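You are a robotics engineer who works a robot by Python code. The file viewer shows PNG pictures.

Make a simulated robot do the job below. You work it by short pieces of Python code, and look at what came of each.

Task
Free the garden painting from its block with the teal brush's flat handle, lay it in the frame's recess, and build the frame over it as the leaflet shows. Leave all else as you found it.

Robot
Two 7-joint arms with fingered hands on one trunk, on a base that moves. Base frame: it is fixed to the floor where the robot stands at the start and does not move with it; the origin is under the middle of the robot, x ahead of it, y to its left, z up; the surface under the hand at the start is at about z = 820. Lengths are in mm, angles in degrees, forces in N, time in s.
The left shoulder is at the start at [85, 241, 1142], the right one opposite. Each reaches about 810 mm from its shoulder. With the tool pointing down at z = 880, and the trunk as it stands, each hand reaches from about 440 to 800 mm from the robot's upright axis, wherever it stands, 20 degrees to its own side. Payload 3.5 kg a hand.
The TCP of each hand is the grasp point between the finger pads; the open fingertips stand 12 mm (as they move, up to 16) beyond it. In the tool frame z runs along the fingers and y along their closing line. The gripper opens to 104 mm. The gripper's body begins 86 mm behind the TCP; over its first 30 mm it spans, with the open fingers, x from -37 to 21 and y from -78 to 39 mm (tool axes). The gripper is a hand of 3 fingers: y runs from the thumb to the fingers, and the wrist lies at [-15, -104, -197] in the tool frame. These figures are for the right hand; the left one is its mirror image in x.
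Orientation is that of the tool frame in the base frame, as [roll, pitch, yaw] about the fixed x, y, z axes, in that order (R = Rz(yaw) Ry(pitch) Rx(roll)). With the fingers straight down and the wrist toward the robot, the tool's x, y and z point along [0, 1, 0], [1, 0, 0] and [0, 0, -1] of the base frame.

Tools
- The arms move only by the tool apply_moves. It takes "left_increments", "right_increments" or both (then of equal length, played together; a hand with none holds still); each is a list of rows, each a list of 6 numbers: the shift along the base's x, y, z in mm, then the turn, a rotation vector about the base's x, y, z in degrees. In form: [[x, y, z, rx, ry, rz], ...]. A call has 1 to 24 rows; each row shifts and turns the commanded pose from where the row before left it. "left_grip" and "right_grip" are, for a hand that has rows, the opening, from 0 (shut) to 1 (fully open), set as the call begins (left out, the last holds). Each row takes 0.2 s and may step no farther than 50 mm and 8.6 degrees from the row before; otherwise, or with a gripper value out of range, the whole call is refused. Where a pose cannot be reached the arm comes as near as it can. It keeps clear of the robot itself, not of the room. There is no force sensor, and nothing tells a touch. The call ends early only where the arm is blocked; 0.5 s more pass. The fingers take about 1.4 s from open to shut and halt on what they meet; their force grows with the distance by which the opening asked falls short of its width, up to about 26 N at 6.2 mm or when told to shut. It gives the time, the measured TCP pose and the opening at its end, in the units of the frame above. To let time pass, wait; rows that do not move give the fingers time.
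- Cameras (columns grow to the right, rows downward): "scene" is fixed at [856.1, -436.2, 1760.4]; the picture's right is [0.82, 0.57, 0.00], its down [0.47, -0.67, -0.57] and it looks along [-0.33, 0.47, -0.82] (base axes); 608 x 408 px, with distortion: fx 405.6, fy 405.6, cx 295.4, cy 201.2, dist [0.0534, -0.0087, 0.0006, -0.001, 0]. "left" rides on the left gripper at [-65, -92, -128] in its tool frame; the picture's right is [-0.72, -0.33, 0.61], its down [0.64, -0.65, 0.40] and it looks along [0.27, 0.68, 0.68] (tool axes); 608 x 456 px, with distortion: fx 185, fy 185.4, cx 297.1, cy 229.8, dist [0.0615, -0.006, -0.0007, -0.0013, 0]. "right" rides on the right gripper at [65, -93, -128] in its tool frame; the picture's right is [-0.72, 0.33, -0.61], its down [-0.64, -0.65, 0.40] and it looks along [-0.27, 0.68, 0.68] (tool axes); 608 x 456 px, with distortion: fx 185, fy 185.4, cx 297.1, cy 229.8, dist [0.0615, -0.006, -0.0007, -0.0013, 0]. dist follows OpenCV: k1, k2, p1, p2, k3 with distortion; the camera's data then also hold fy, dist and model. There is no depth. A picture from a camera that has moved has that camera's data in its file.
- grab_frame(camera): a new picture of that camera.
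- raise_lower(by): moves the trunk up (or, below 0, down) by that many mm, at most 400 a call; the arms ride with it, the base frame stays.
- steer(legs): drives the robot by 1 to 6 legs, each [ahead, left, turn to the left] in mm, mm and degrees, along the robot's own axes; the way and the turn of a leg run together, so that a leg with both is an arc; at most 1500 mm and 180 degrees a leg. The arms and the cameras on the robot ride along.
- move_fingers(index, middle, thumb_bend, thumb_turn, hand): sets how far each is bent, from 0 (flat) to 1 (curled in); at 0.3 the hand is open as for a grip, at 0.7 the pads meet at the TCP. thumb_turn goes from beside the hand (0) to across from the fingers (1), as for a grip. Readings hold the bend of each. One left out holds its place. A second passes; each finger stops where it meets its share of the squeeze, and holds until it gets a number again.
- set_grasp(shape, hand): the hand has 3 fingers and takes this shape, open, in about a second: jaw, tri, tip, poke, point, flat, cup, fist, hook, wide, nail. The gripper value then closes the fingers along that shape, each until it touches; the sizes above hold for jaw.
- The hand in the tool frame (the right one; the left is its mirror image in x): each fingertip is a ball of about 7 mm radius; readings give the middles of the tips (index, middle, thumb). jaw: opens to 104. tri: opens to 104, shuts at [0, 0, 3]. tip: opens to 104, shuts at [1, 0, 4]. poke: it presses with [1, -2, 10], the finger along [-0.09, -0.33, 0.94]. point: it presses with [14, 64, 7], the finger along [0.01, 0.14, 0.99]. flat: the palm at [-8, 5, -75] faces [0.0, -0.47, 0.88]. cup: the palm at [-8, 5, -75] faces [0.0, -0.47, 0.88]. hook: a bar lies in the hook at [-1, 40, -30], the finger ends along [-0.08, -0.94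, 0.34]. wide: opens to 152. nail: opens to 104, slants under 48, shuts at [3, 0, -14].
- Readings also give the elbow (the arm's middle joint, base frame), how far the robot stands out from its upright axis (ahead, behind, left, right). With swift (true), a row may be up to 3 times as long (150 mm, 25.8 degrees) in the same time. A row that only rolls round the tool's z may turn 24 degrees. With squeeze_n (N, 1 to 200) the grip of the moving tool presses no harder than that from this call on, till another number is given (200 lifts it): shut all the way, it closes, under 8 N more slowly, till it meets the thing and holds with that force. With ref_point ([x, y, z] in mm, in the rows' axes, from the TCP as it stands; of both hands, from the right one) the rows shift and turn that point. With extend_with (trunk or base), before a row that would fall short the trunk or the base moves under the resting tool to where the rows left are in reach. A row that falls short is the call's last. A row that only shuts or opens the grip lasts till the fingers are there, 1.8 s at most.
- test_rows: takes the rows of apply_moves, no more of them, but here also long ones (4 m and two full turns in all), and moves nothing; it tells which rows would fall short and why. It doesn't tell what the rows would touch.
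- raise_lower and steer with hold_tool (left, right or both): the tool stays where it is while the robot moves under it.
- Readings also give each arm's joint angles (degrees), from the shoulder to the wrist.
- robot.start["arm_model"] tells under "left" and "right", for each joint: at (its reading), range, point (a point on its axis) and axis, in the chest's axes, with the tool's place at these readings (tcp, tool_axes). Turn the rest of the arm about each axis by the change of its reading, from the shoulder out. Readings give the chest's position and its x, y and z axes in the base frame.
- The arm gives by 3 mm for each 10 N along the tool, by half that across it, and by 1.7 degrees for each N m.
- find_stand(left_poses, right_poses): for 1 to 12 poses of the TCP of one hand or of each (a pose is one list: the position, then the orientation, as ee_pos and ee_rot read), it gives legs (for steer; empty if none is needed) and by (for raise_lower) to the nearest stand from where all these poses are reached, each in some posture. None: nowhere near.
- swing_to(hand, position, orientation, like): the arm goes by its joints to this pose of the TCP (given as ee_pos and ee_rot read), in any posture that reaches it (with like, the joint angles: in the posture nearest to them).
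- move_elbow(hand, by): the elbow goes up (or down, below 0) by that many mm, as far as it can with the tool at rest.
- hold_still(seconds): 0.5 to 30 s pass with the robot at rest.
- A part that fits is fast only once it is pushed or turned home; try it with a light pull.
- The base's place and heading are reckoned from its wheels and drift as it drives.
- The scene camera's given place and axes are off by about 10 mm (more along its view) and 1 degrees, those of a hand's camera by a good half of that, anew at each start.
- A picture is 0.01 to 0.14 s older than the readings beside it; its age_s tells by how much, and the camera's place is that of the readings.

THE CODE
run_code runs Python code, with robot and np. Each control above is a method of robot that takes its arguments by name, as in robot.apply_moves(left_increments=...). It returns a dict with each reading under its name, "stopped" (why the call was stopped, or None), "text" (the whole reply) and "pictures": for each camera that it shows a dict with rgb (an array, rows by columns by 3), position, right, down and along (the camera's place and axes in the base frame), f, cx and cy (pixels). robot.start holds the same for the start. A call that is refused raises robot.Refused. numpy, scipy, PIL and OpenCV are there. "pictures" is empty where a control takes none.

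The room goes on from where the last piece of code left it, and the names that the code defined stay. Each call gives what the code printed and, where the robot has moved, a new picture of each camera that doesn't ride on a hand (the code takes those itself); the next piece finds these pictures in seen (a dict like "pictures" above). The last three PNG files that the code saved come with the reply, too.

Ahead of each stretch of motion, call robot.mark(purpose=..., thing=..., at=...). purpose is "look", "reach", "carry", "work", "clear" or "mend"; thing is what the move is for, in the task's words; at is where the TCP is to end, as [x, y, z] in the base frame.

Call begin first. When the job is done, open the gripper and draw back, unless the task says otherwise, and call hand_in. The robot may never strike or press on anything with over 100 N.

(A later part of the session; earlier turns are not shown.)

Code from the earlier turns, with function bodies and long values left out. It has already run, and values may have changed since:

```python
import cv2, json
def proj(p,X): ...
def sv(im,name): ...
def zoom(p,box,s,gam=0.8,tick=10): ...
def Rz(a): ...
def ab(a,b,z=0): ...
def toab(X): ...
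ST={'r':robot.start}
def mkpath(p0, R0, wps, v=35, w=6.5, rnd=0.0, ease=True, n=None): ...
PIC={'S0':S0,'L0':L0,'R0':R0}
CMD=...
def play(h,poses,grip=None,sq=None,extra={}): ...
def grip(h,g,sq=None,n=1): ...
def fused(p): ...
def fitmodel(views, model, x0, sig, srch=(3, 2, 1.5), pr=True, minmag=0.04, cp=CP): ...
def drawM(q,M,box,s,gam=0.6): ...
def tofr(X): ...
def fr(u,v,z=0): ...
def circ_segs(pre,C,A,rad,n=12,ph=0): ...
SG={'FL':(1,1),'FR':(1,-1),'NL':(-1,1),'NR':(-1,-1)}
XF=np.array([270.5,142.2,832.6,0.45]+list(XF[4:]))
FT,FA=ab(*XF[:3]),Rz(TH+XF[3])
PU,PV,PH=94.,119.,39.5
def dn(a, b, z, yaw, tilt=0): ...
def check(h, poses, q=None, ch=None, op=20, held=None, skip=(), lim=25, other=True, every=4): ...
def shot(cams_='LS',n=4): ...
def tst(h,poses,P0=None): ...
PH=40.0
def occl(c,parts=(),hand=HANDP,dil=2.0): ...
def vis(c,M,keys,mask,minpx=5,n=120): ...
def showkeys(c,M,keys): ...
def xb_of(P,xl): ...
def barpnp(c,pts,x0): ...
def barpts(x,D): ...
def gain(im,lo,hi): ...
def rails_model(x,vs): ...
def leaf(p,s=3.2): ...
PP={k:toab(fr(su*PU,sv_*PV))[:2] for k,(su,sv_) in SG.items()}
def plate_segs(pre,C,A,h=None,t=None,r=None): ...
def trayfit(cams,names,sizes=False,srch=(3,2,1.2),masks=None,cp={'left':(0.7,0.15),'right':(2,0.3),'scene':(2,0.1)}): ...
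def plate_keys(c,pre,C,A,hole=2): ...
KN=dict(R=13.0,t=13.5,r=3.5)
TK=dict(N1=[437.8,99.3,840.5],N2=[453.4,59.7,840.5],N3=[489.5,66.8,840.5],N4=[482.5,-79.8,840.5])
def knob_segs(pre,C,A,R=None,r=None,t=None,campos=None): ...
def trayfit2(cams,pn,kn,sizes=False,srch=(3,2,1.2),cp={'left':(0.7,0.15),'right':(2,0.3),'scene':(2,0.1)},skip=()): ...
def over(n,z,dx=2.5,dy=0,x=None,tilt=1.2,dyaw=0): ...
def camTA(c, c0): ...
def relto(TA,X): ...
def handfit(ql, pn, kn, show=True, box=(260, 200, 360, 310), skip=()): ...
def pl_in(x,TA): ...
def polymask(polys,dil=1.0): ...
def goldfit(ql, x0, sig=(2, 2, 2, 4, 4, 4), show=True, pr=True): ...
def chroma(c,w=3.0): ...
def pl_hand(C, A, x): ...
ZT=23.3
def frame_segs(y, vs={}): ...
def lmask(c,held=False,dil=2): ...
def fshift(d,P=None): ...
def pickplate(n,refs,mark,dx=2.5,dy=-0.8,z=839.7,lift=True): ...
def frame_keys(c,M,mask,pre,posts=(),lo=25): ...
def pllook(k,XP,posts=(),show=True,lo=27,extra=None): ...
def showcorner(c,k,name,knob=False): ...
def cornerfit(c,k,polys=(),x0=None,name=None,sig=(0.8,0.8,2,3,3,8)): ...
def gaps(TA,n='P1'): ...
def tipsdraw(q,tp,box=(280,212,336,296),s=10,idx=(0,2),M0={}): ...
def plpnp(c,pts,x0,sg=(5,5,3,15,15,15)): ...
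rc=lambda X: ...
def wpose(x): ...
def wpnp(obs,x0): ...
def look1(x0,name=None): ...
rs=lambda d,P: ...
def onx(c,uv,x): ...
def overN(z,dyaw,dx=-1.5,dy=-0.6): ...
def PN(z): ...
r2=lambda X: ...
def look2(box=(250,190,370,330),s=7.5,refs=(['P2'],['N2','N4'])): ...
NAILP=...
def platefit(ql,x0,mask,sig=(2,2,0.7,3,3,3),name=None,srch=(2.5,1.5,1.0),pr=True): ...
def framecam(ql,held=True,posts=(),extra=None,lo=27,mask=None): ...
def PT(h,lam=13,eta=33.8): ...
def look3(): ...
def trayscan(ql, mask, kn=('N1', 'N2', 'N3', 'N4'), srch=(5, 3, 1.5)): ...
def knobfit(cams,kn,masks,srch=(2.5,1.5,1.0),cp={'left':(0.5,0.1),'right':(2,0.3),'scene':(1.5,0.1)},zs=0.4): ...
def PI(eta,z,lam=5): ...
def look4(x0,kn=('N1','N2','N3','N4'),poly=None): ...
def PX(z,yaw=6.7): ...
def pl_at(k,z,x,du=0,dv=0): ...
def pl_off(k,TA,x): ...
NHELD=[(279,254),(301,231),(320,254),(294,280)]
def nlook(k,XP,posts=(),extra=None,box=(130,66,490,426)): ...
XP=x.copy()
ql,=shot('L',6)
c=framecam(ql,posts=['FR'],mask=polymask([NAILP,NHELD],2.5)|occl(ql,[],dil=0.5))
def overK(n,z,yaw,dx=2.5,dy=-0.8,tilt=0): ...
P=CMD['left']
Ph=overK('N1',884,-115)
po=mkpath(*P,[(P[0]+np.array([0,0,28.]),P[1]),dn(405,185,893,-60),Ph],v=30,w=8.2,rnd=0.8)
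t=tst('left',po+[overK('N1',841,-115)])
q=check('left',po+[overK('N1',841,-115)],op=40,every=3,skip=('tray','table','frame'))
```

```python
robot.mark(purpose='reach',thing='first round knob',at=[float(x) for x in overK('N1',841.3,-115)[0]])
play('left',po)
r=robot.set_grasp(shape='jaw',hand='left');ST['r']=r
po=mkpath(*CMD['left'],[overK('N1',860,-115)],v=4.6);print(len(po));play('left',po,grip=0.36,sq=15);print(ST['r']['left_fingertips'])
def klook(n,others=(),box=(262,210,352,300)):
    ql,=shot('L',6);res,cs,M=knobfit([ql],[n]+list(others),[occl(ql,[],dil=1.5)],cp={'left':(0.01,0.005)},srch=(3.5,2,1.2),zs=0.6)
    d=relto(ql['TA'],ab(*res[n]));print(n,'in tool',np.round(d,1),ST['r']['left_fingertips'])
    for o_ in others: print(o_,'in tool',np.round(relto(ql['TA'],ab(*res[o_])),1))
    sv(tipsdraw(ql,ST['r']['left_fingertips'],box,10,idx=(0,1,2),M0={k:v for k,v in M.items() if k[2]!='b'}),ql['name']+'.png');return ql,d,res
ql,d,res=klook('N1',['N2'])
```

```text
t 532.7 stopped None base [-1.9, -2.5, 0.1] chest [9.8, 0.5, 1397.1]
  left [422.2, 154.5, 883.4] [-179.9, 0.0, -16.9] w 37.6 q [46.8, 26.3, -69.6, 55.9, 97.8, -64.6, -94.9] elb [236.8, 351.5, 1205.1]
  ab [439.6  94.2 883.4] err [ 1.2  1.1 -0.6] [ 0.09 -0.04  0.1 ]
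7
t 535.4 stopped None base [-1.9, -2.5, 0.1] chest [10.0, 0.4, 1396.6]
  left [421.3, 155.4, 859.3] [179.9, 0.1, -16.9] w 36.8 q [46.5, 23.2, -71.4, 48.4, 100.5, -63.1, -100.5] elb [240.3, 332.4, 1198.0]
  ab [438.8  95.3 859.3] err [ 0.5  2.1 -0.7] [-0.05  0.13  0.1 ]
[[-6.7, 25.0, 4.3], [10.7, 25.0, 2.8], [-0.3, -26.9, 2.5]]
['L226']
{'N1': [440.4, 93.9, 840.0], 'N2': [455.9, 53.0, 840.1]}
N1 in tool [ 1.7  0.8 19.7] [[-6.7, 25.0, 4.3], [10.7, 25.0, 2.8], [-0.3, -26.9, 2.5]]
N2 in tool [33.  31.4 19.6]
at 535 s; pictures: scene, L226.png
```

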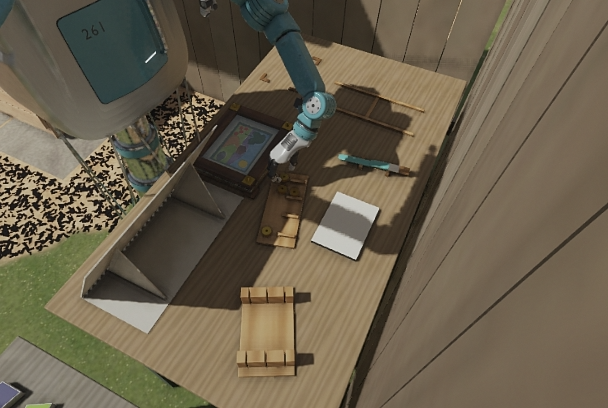

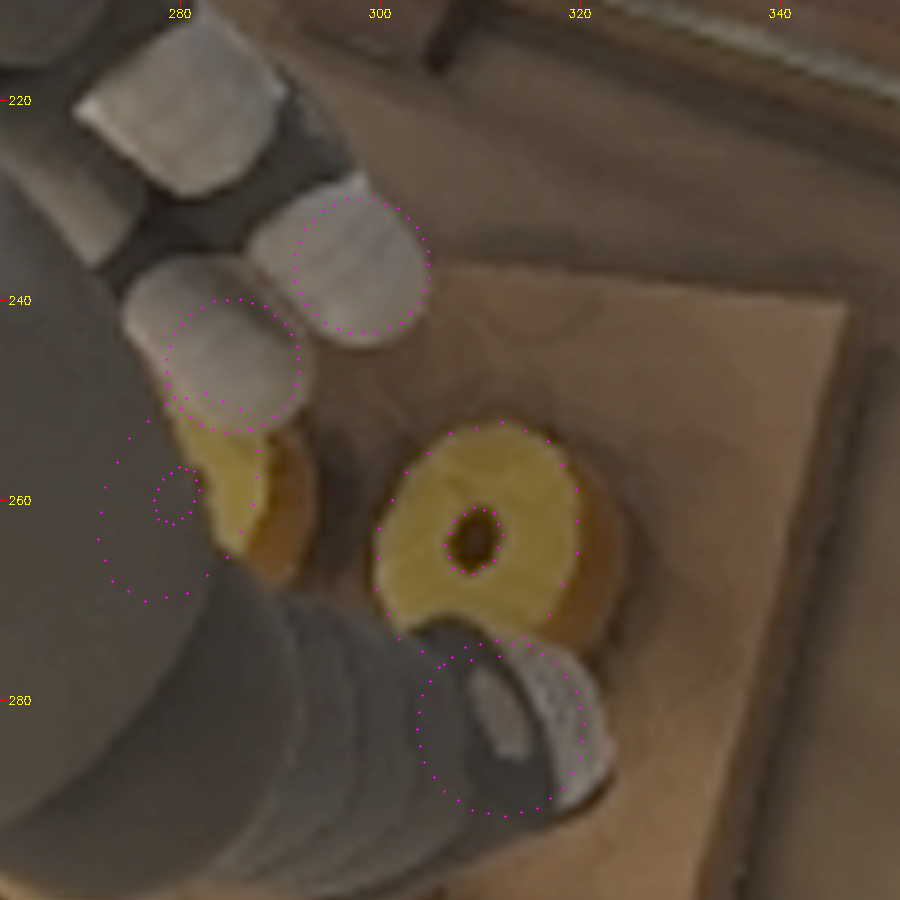

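```python
def kdown(d,zt=0.8,dx=2.2,dy=-0.3):
    P=CMD['left'];v=P[1]@(d-np.array([dx,dy,zt]));vz=np.array([0,0,v[2]]);vh=v-vz
    play('left',[(P[0]+vh*min(1,f*2.5)+vz*f,P[1]) for f in (0.15,0.48,0.8,1.0)])
kdown(d)
ql,d,res=klook('N1')
if abs(d[0]-2.2)<2.5 and abs(d[1])<2.5 and d[2]<2.2:
    grip('left',0.0,14);q0,=shot('L',6)
    robot.mark(purpose='carry',thing='first round knob',at=[float(x) for x in fr(PU,-PV,42)])
    P=CMD['left'];play('left',[(P[0]+[0,0,z],P[1]) for z in (5,14,24,32)]);print(ST['r']['left_fingertips'])
    ql,=shot('L',8);sv(np.hstack([gain(zoom(p,(272,228,330,292),11,0.6),20,200) for p in (q0,ql)]),'c102.png')
```

```text
t 536.4 stopped None base [-1.9, -2.5, 0.1] chest [10.0, 0.3, 1396.6]
  left [420.3, 152.8, 840.1] [179.9, 0.1, -16.9] w 37.2 q [45.8, 19.1, -70.5, 40.6, 100.9, -63.0, -105.4] elb [243.5, 314.6, 1188.4]
  ab [437.5  92.8 840.1] err [ 0.   0.5 -1. ] [-0.05  0.13  0.1 ]
['L227']
{'N1': [441.0, 92.8, 840.1]}
N1 in tool [ 2.5 -1.4  1.4] [[-5.7, 26.0, 3.7], [10.7, 25.0, 2.8], [-0.3, -26.9, 2.5]]
t 537.8 stopped None base [-1.9, -2.5, 0.1] chest [10.0, 0.5, 1396.6]
  left [420.7, 151.9, 840.5] [179.9, 0.0, -16.9] w 19.3 q [45.8, 19.2, -70.5, 40.7, 100.8, -63.0, -105.3] elb [243.5, 314.6, 1188.4]
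  ab [437.7  91.9 840.5] err [ 0.3 -0.4 -0.6] [-0.09  0.04  0.1 ]
  tips [[-5.9, 14.5, 3.9], [11.0, 14.9, 2.9], [-0.7, -17.5, 1.7]] bend [0.65, 0.64, 0.62, 1.0]
['L228']
t 539.0 stopped None base [-1.9, -2.5, 0.1] chest [9.9, 0.4, 1396.6]
  left [422.2, 152.2, 871.9] [-180.0, 0.0, -16.9] w 18.4 q [46.7, 24.9, -70.8, 53.0, 99.0, -63.5, -97.0] elb [238.3, 343.0, 1201.1]
  ab [439.3  92.  871.9] err [ 1.8 -0.3 -1.2] [ 0.  -0.   0.1]
[[-5.9, 14.5, 3.9], [10.8, 15.2, 3.9], [1.0, -16.6, 1.4]]
['L229']
at 539 s; pictures: scene, L227.png, c102.png
```

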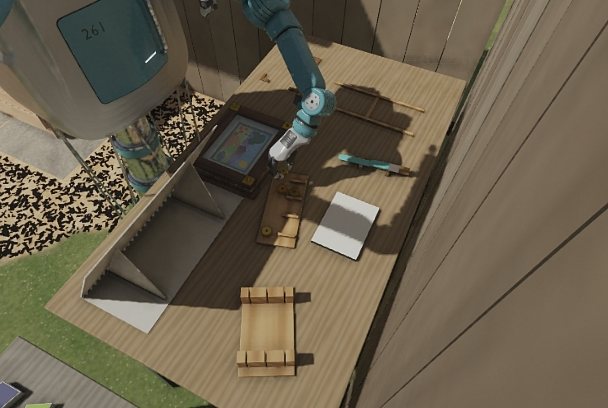

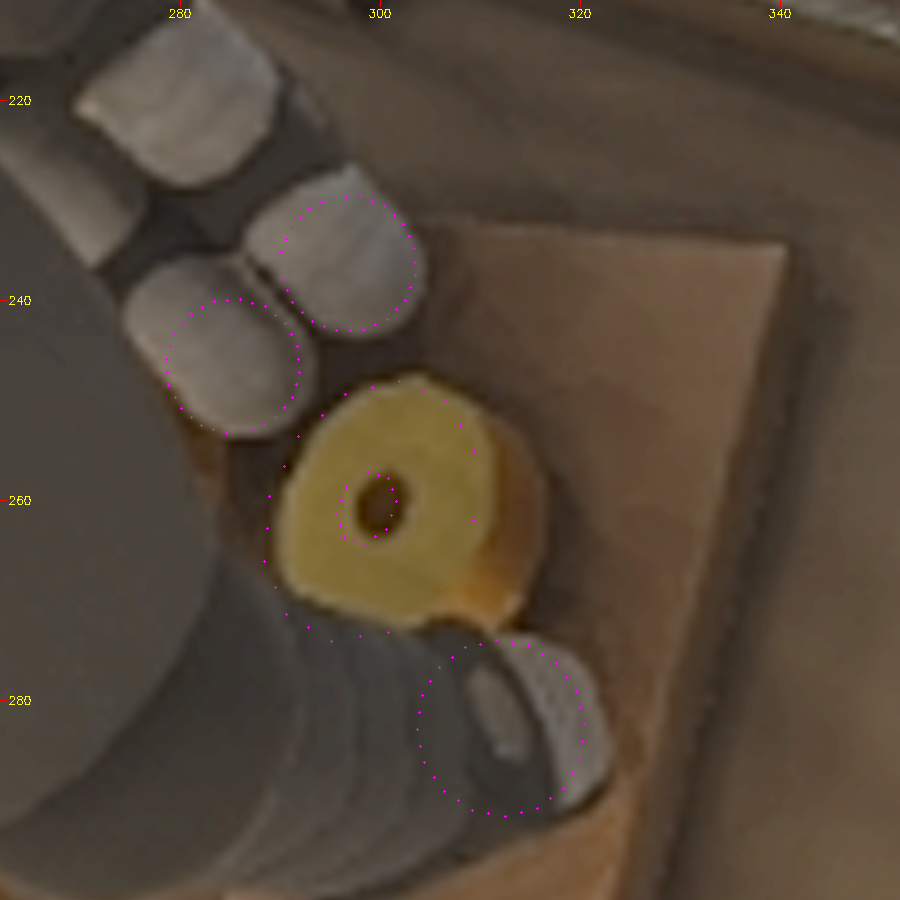

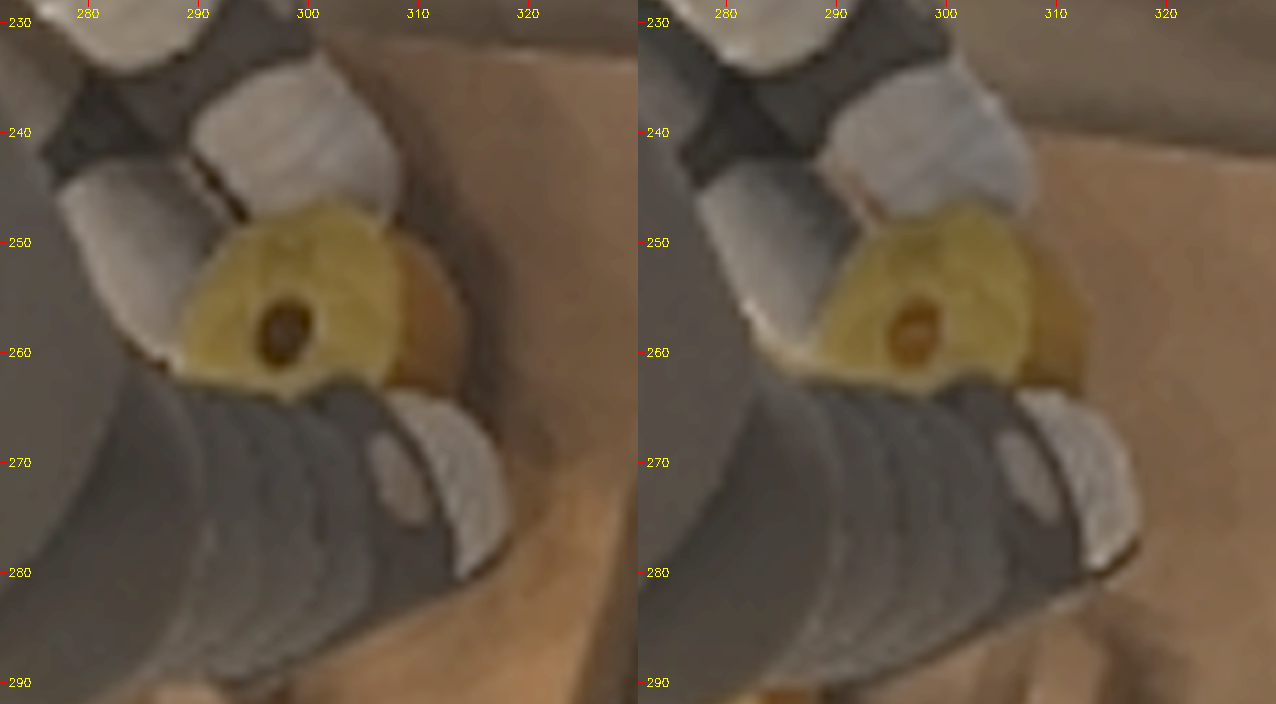

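```python
KH=[(0,170),(250,170),(301,231),(309,246),(307.5,249),(304,246),(299,246.3),(294,248),(290,253),(287.5,260),(287.5,262),(298,263.8),(304,261.8),(308,263),(313,264),(319,274),(318,280),(290,292),(260,292),(200,275),(0,456)]
KM=polymask([KH],0.8)
def kn_in(x,TA): return pl_in(np.r_[x[:5],0],TA)
def kseg(C,A,pre='k'): return {**circ_segs(pre+'o',C,A,KN['R']*1.003,24),**circ_segs(pre+'h',C,A,KN['r']*1.012,12),**circ_segs(pre+'b',C-A[:,2]*KN['t'],A,KN['R']*1.003,24)}
def kkeys(c,C,A,mask):
    M=kseg(C,A);d=A.T@(np.array(c['position'])-C);an=np.degrees(np.arctan2(d[1],d[0]));K=['ko%d'%i for i in range(24)]
    K+=['kb%d'%i for i in range(24) if abs((i*15+7.5-an+180)%360-180)<80]
    return vis(c,M,K,mask,minpx=0.3)+vis(c,M,['kh%d'%i for i in range(12)],mask,minpx=0.3)*2
def kfit(ql,x0,sig=(1.5,1.5,0.5,2,2),name=None,pr=True,mask=None):
    f=lambda x:kseg(*kn_in(x,ql['TA']));K=kkeys(ql,*kn_in(x0,ql['TA']),KM if mask is None else mask)
    x,cs=fitmodel([(ql,K,3,0.35)],f,x0,sig,srch=(2,1.3,1.0),minmag=0.012,cp={'left':(0.01,0.005)},pr=False)
    if pr: print('knob in hand',np.round(x,2),len(K))
    if name:
        b=(280,238,322,278);sv(np.hstack([gain(drawM(ql,showkeys(ql,f(x),K),b,15,0.6),20,200),gain(zoom(ql,b,15,0.6),20,200)]),name)
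    return x
print(np.round(toab(q0['TA'][0]),1));z0=q0['TA'][0][2]-840.0
xa=kfit(q0,[2.3,0,z0,0,0],sig=(1.5,1.5,0.5,0.3,0.3),name='c103.png')
XK=kfit(ql,xa,sig=(1,1,0.3,1.5,1.5),name='c104.png')
def kn_at(k,zb,x,yaw,du=0,dv=0):
    # TCP pose with the knob upright, its bottom at zb over post k
    return pl_hand(fr(SG[k][0]*PU+du,SG[k][1]*PV+dv,zb+KN['t']-XF[2]),FA@Rz(yaw+90),np.r_[x[:5],0])
Pe=kn_at('FR',881,XK,-100);P=CMD['left'];print(np.round(toab(Pe[0]),1))
po=mkpath(*P,[(P[0]+ab(-12,-10,28),P[1]),(Pe[0]+ab(14,14,12),Pe[1]),Pe],v=24,w=7,rnd=0.9);print(len(po),tst('left',po+[kn_at('FR',853,XK,-100)]))
check('left',po,op=20,every=0,skip=('tray','table','frame'))
```

```text
[438.3  92.4 841.6]
knob in hand [ 2.31  1.47  1.49  0.05 -0.03] 42
knob in hand [ 3.08  2.    1.46  0.55 -0.61] 34
[362.7  26.4 896.4]
7 every row is in reach
  clearances {'postFR': (15.5, 6, 'h1')}
at 539 s; pictures: scene, c103.png, c104.png
```

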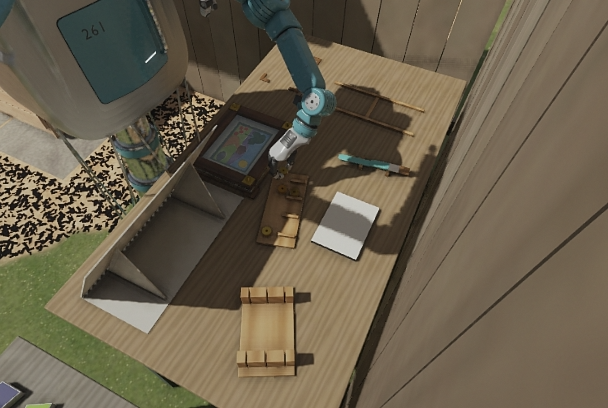

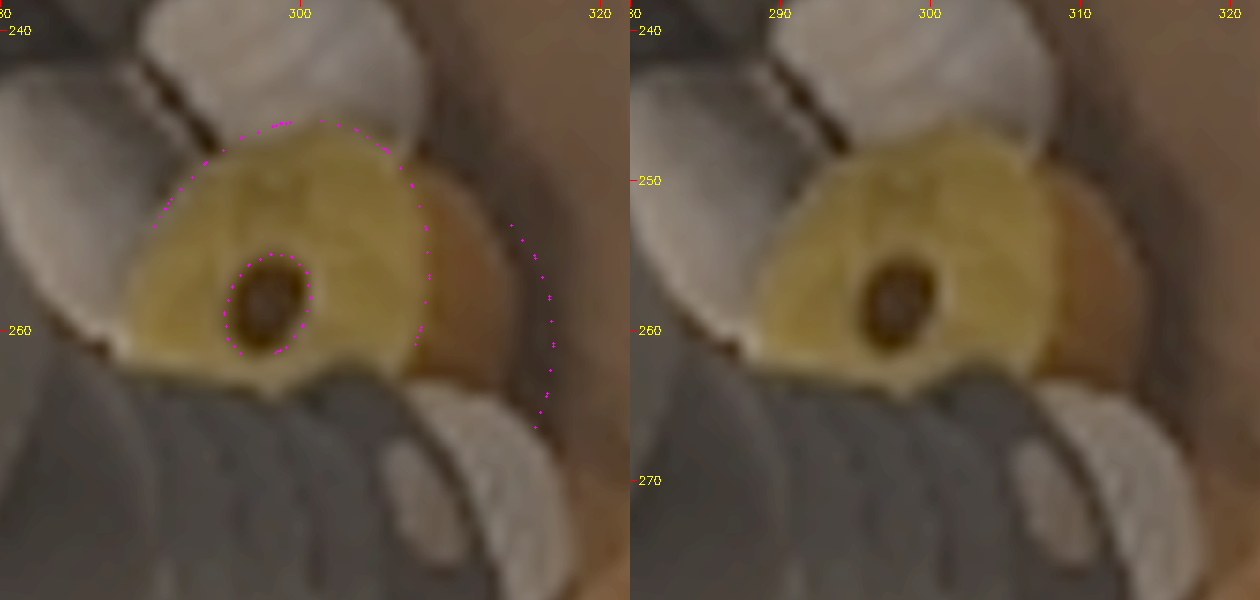

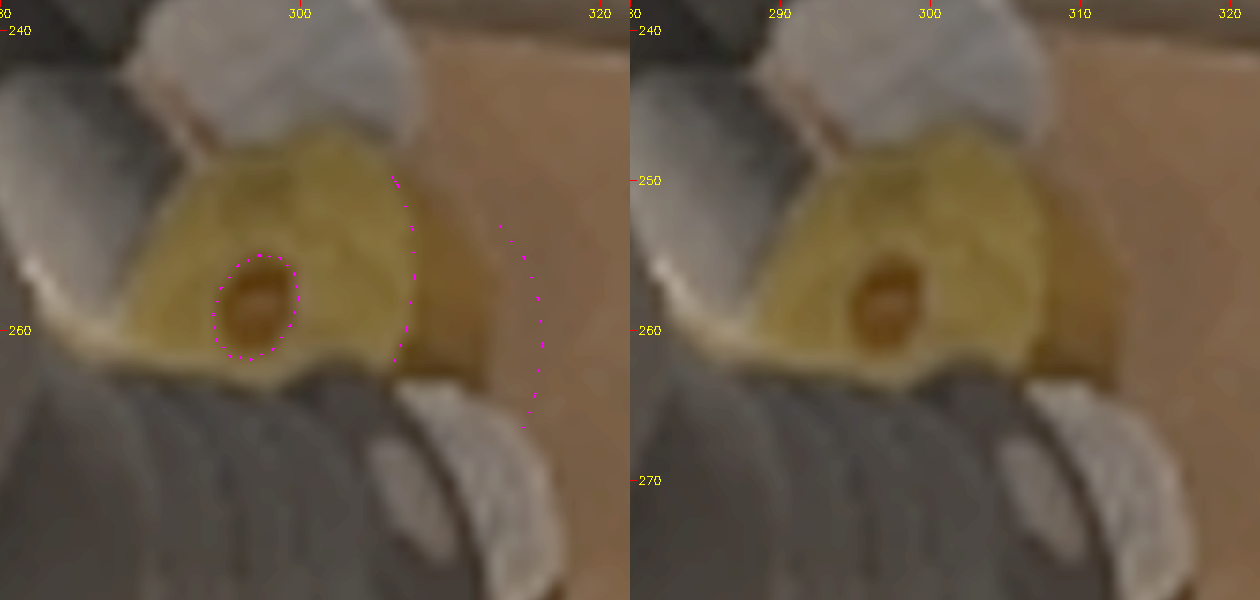

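```python
import inspect
import os,glob
ql,=shot('L',12)
print(ST['r']['left_grip_width'],ST['r']['left_fingertips'])
b=(275,230,330,285)
sv(np.hstack([gain(zoom(ql,b,12,0.6),20,200),gain(drawM(ql,kseg(*kn_in(XK,ql['TA'])),b,12,0.6),20,200)]),'c105.png')
sv(zoom(ql,(0,0,608,456),2,0.7,50),'c106.png')
```

```text
['L230']
18.4 [[-5.9, 14.5, 3.9], [10.8, 15.2, 3.9], [1.0, -16.6, 1.4]]
at 539 s; pictures: c105.png, c106.png
```

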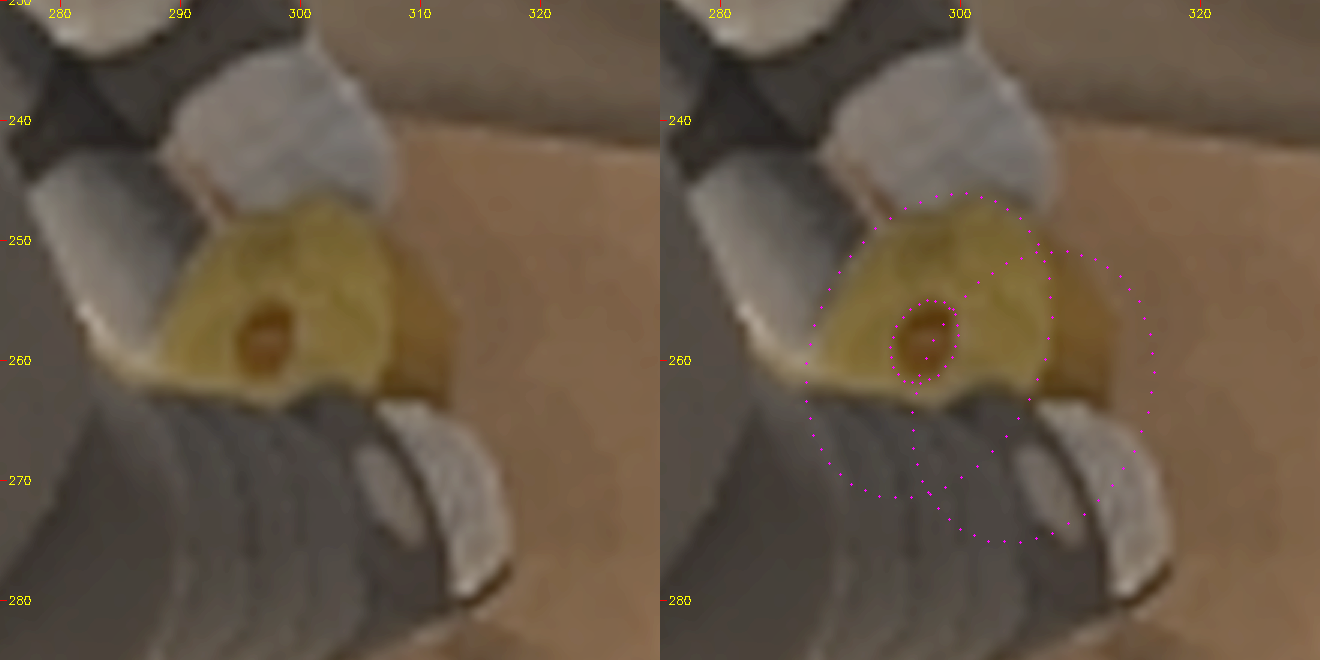

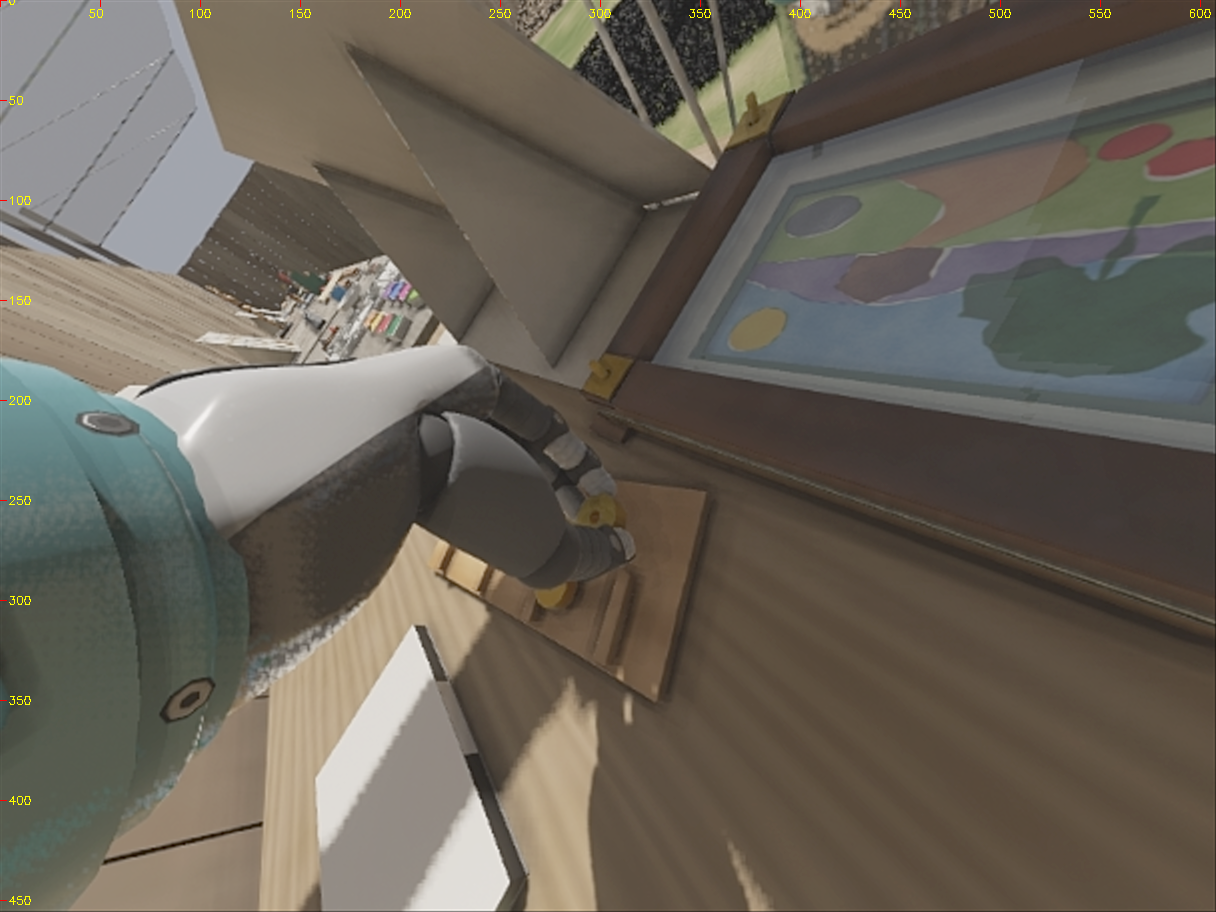

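```python
def kseg2(x,TA):
    C,A=kn_in(x,TA);return {**circ_segs('ko',C,A,KN['R']*1.003,24),**circ_segs('kh',C,A,KN['r']*1.012,12),**circ_segs('kb',C-A[:,2]*x[5],A,KN['R']*1.003,24)}
KN['t']=9.5
K=kkeys(ql,*kn_in(XK,ql['TA']),KM)
x,cs=fitmodel([(ql,K,3,0.35)],lambda x:kseg2(x,ql['TA']),np.r_[XK,9.5],(1.5,1.5,0.5,1,1,3),srch=(2,1.3,1.0),minmag=0.012,cp={'left':(0.01,0.005)})
b=(280,238,322,278);sv(np.hstack([gain(drawM(ql,showkeys(ql,kseg2(x,ql['TA']),K),b,15,0.6),20,200),gain(zoom(ql,b,15,0.6),20,200)]),'c107.png')
ims=[]
for nm in ['L223','L224','L226','L227']:
    c=fused(PIC[nm]);M={}
    for n in TK: M.update(knob_segs(n,ab(*TK[n]),np.eye(3),t=10))
    u=proj(c,[ab(*TK['N1'])])[0];print(nm,np.round(toab(c['TA'][0])),u)
    b=(int(u[0])-35,int(u[1])-25,int(u[0])+35,int(u[1])+45)
    ims.append(gain(zoom(c,b,8,0.6),20,210))
sv(np.vstack([np.hstack(ims[:2]),np.hstack(ims[2:])]),'c108.png')
```

```text
x [3.15, 2.07, 1.55, 0.74, -0.69, 8.59]
sd [0.26, 0.41, 0.47, 0.95, 0.93, 0.61]
    left [-0.0, 0.0, 0.0, -0.0, -0.0, -0.0] [-0.05, -0.18, 0.11, 0.06, 0.1, -0.02, -0.08, -0.1, 0.33, 0.43, 0.45, 0.42, 0.26, 0.08, 0.17, 0.19, 0.09, 0.18, 0.19, 0.08, 0.18, 0.34, 0.45, 0.42, 0.26, 0.08, 0.17, 0.19, 0.09, 0.18, 0.19, 0.08, 0.18, 0.34]
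L223 [365. 266. 870.] [394.87542351 116.16345133]
L224 [365. 264. 863.] [392.45853472 112.45627403]
L226 [439.  95. 860.] [308.36232061 263.97222544]
L227 [438.  93. 841.] [298.59419904 260.74047346]
at 539 s; pictures: c107.png, c108.png
```

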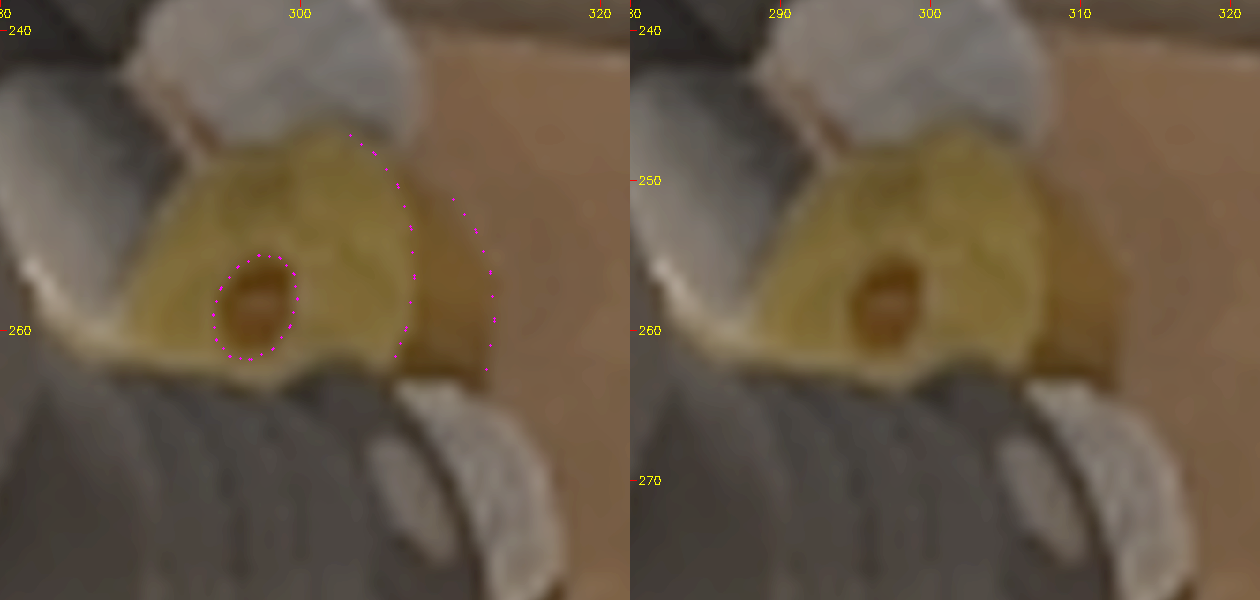

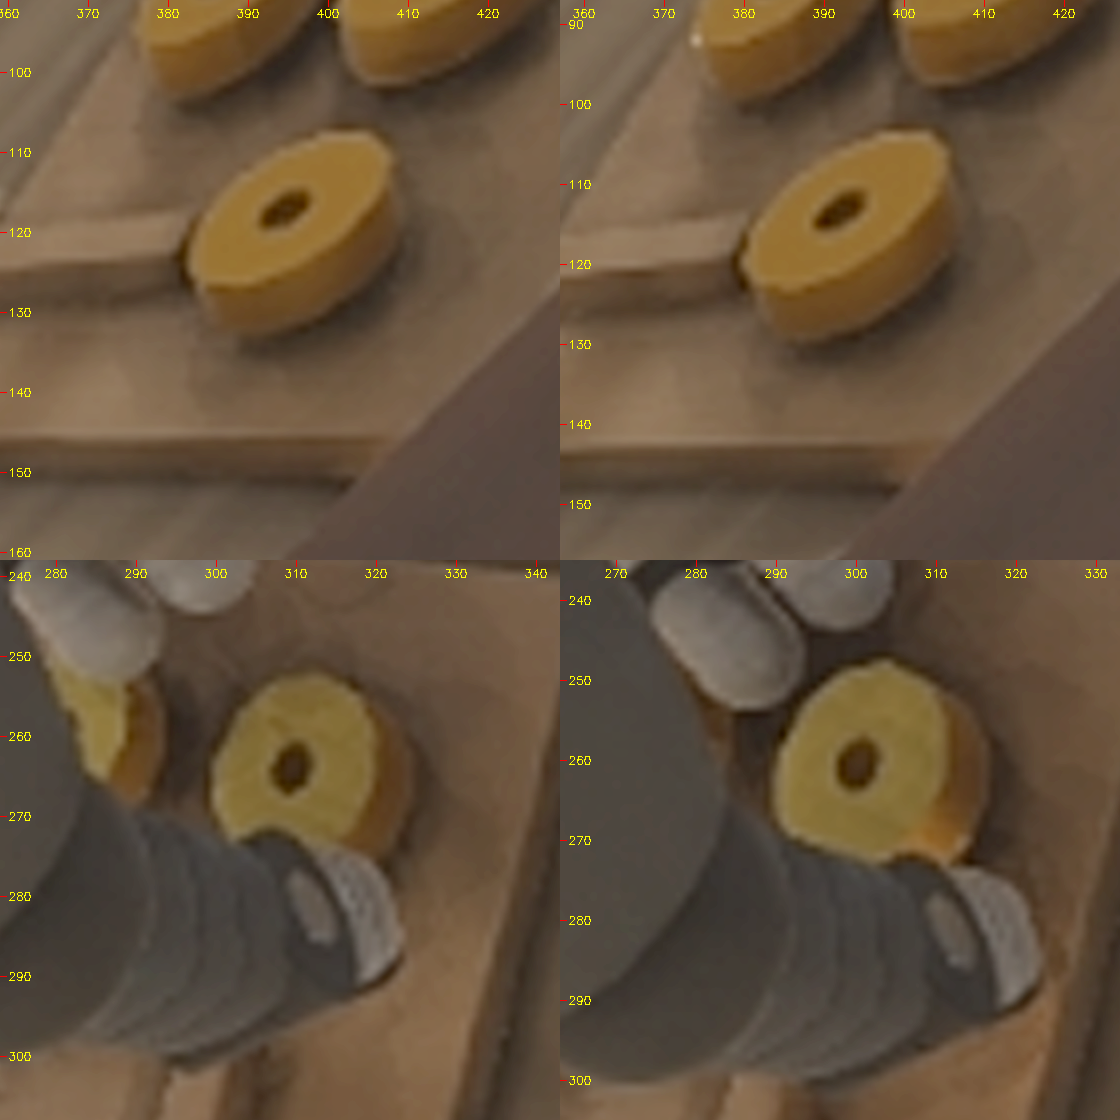

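```python
KN['t']=14.0;KN['th']=8.4;KN['r']=3.2
def kseg(C,A,pre='k'): return {**circ_segs(pre+'o',C,A,KN['R']*1.003,24),**circ_segs(pre+'h',C,A,KN['r']*1.012,12),**circ_segs(pre+'b',C-A[:,2]*KN['th'],A,KN['R']*1.003,24)}
XK=kfit(ql,XK,sig=(1.5,1.5,0.5,1,1))
print(len(po),np.round(toab(po[0][0]),1),[np.round(toab(p[0])).astype(int).tolist() for p in po])
print(tst('left',po))
robot.mark(purpose='carry',thing='first round knob',at=po[-1][0].tolist())
play('left',po)
ql,=shot('L',10);XK=kfit(ql,XK,sig=(1.5,1.5,0.5,1,1),name='c109.png')
sv(zoom(ql,(200,150,420,330),5,0.7),'c110.png')
```

```text
knob in hand [ 3.03  2.06  1.5   0.57 -0.67] 35
7 [433.9  89.3 881.5] [[434, 89, 882], [425, 82, 894], [412, 71, 903], [396, 57, 905], [381, 44, 905], [369, 32, 901], [363, 26, 896]]
every row is in reach
t 540.9 stopped None base [-1.9, -2.5, 0.1] chest [10.3, -0.0, 1395.2]
  left [354.7, 75.9, 895.4] [179.0, -0.4, -1.4] w 17.8 q [41.6, 33.6, -77.5, 87.0, 80.1, -44.2, -53.3] elb [205.4, 383.5, 1196.1]
  ab [361.8  25.8 895.4] err [-0.9 -0.6 -1. ] [-0.41  0.28  0.14]
['L231']
knob in hand [ 2.36  1.33  1.6   0.4  -0.62] 35
at 541 s; pictures: scene, c109.png, c110.png
```

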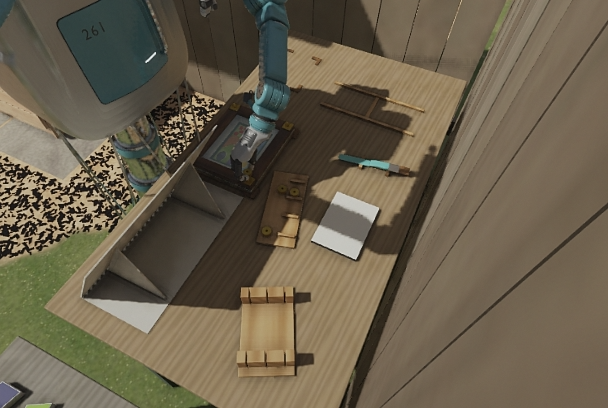

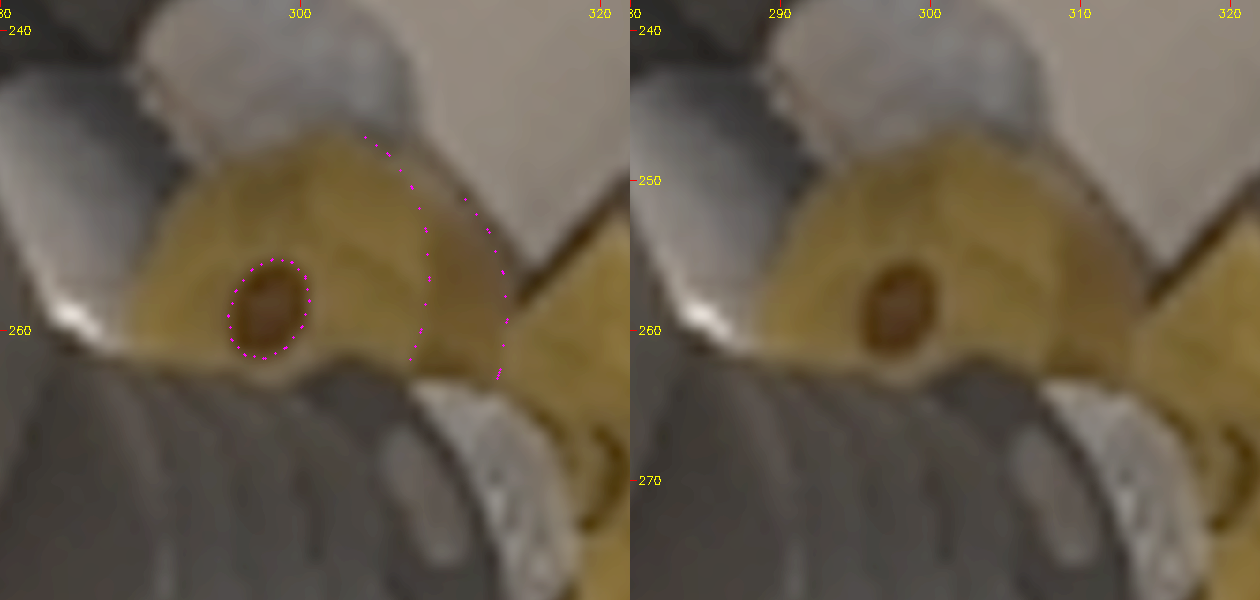

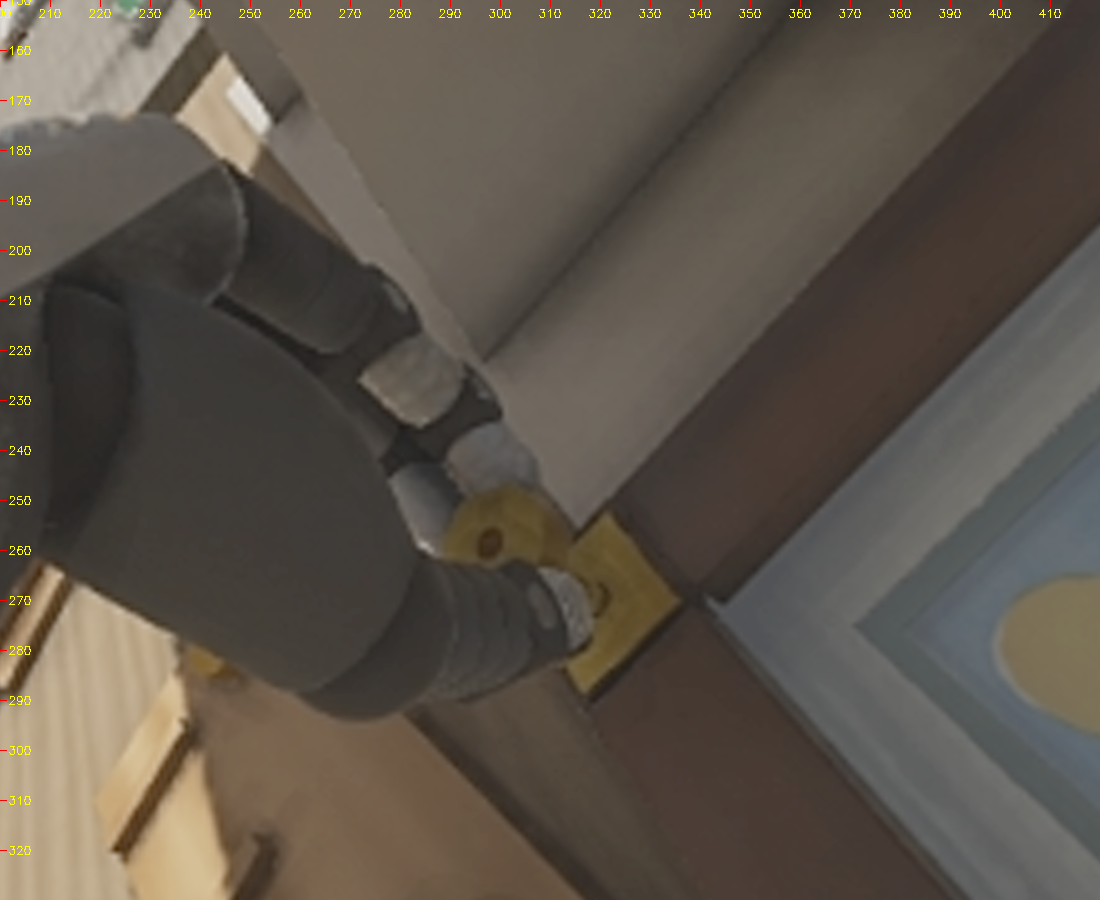

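```python
print(KH)
print(ST['r']['left_fingertips'],ST['r']['left_bend'])
c=framecam(ql,mask=polymask(KH,3) if isinstance(KH[0][0],(list,tuple,np.ndarray)) else polymask([KH],3),posts=())
sv(drawM(c,showkeys(c,c['M'],c['K']),(0,0,608,456),2,0.6),'c111.png')
```

```text
[(0, 170), (250, 170), (301, 231), (309, 246), (307.5, 249), (304, 246), (299, 246.3), (294, 248), (290, 253), (287.5, 260), (287.5, 262), (298, 263.8), (304, 261.8), (308, 263), (313, 264), (319, 274), (318, 280), (290, 292), (260, 292), (200, 275), (0, 456)]
[[-4.2, 15.1, 4.2], [10.8, 15.2, 3.9], [-1.1, -17.5, 3.1]] [0.64, 0.65, 0.63, 1.0]
hand [  91.6 -117.5  896.5] - cmd [ 0.3 -1.1  0.1] - reading [ 0.  -0.7  0.7]
at 541 s; pictures: c111.png
```

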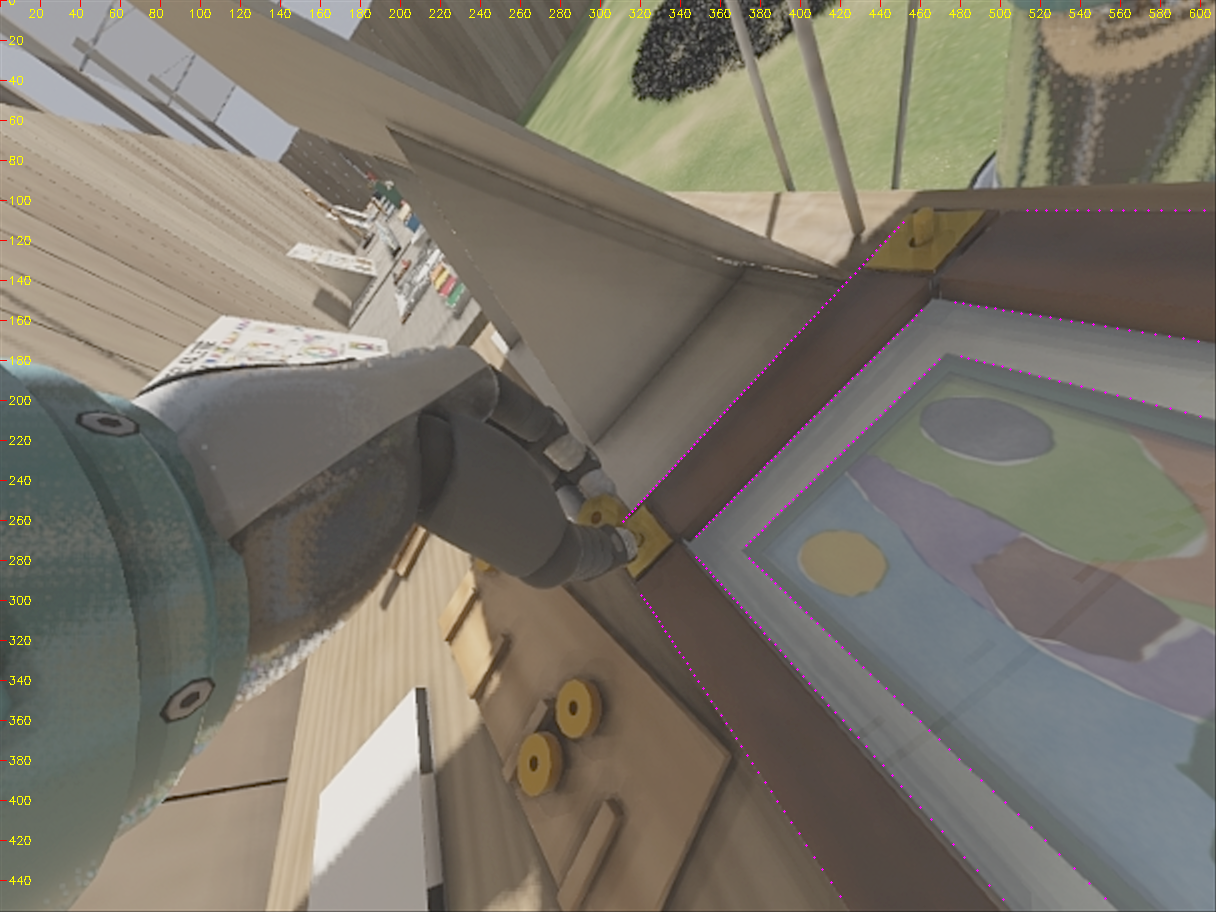

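```python
KMF=polymask([KH],3)|polymask([[(283,240),(318,240),(318,268),(283,268)]],1)
def kmeas(k,x0,n=10,extra=None,name=None,sig=(1.5,1.5,0.5,1,1),ql=None):
    if ql is None: ql,=shot('L',n)
    x=kfit(ql,x0,sig=sig,name=name);c=framecam(ql,mask=KMF,extra=extra)
    C,A=kn_in(x,c['TA']);B=tofr(C-A[:,2]*KN['t']);e=B-np.array([SG[k][0]*PU,SG[k][1]*PV,PH])
    print(k,'knob bottom - post top',np.round(e,2),'tilt',np.round(np.degrees(FA.T@A[:,2])[:2],1),'top z',round(C[2],1),'w',ST['r']['left_grip_width'])
    return x,e,c
_=kmeas('FR',XK,ql=ql)
import time;time.sleep(1.5)
XK,e,c=kmeas('FR',XK,name='c112.png')
```

```text
knob in hand [ 2.34  1.32  1.59  0.26 -0.6 ] 34
hand [  91.6 -117.5  896.5] - cmd [ 0.3 -1.1  0.1] - reading [ 0.  -0.7  0.7]
FR knob bottom - post top [-0.43 -0.44  8.36] tilt [0.4 0.7] top z 895.0 w 17.8
['L232']
knob in hand [ 2.33  1.33  1.59  0.27 -0.61] 34
hand [  91.6 -117.5  896.5] - cmd [ 0.3 -1.   0.1] - reading [ 0.  -0.7  0.7]
FR knob bottom - post top [-0.43 -0.42  8.39] tilt [0.4 0.7] top z 895.0 w 17.8
at 541 s; pictures: c112.png
```

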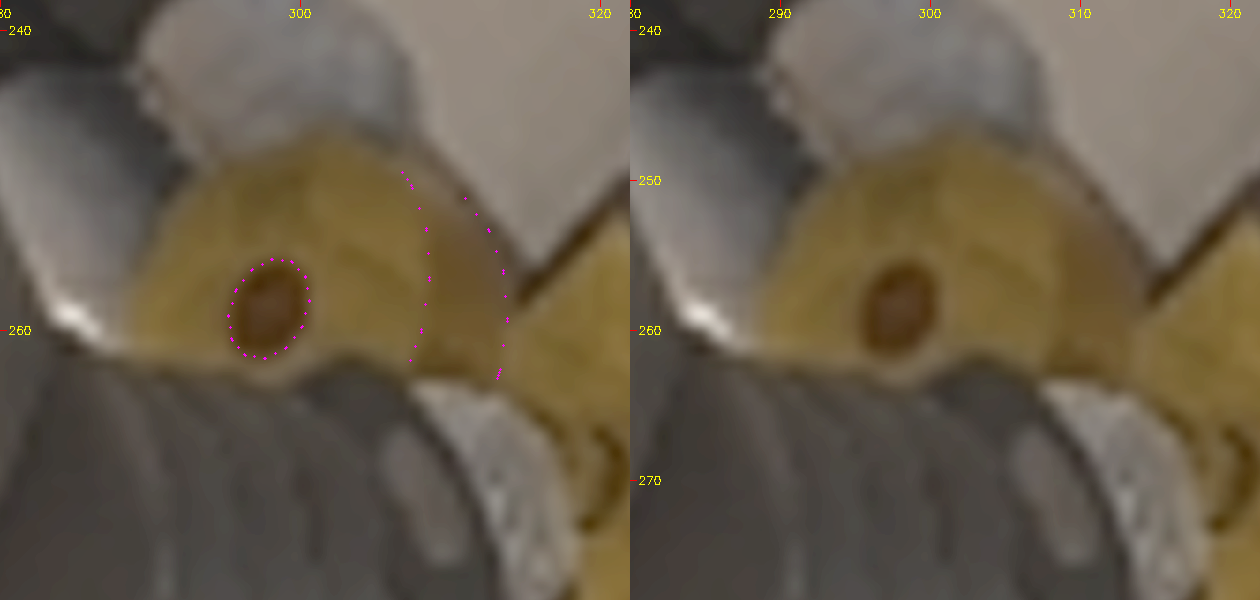

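```python
qa,qb=fused(PIC['L230']),fused(PIC['L232'])
def reg(qa,qb,poly,rng=2):
    m=np.zeros((456*4,608*4),np.uint8);cv2.fillPoly(m,[np.round(np.array(poly)*4).astype(np.int32)],1);vv,uu=np.nonzero(m[::2,::2]);uu=uu/2.;vv=vv/2.
    from scipy.ndimage import map_coordinates as mc
    A=qa['rgb'].astype(float);B=qb['rgb'].astype(float)
    a=np.concatenate([mc(A[...,i],[vv,uu],order=1) for i in range(3)]);a=a-a.mean();best=[]
    for dx in np.arange(-rng,rng+.01,0.1):
        for dy in np.arange(-rng,rng+.01,0.1):
            b=np.concatenate([mc(B[...,i],[vv+dy,uu+dx],order=1) for i in range(3)]);b=b-b.mean();best.append((a@b/np.linalg.norm(a)/np.linalg.norm(b),dx,dy))
    return np.round(max(best),2)
print('thumb nail',reg(qa,qb,[(302,265),(309,264.5),(314,270),(315,278),(308,278),(302,272)]))
print('index pad',reg(qa,qb,[(284,238),(292,233),(298,236),(297,243),(290,246),(285,245)]))
print('hole',reg(qa,qb,[(293,253),(302,253),(302,261.5),(293,261.5)]))
print('knuckle',reg(qa,qb,[(205,205),(240,205),(240,235),(205,235)]))
b=(272,226,326,286);sv(np.hstack([gain(zoom(qa,b,11,0.6,5),20,200),gain(zoom(qb,b,11,0.6,5),20,200)]),'c113.png')
```

```text
thumb nail [0.95 0.9  0.1 ]
index pad [0.98 0.3  0.3 ]
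hole [0.98 0.8  0.2 ]
knuckle [0.58 2.   0.3 ]
at 541 s; pictures: c113.png
```

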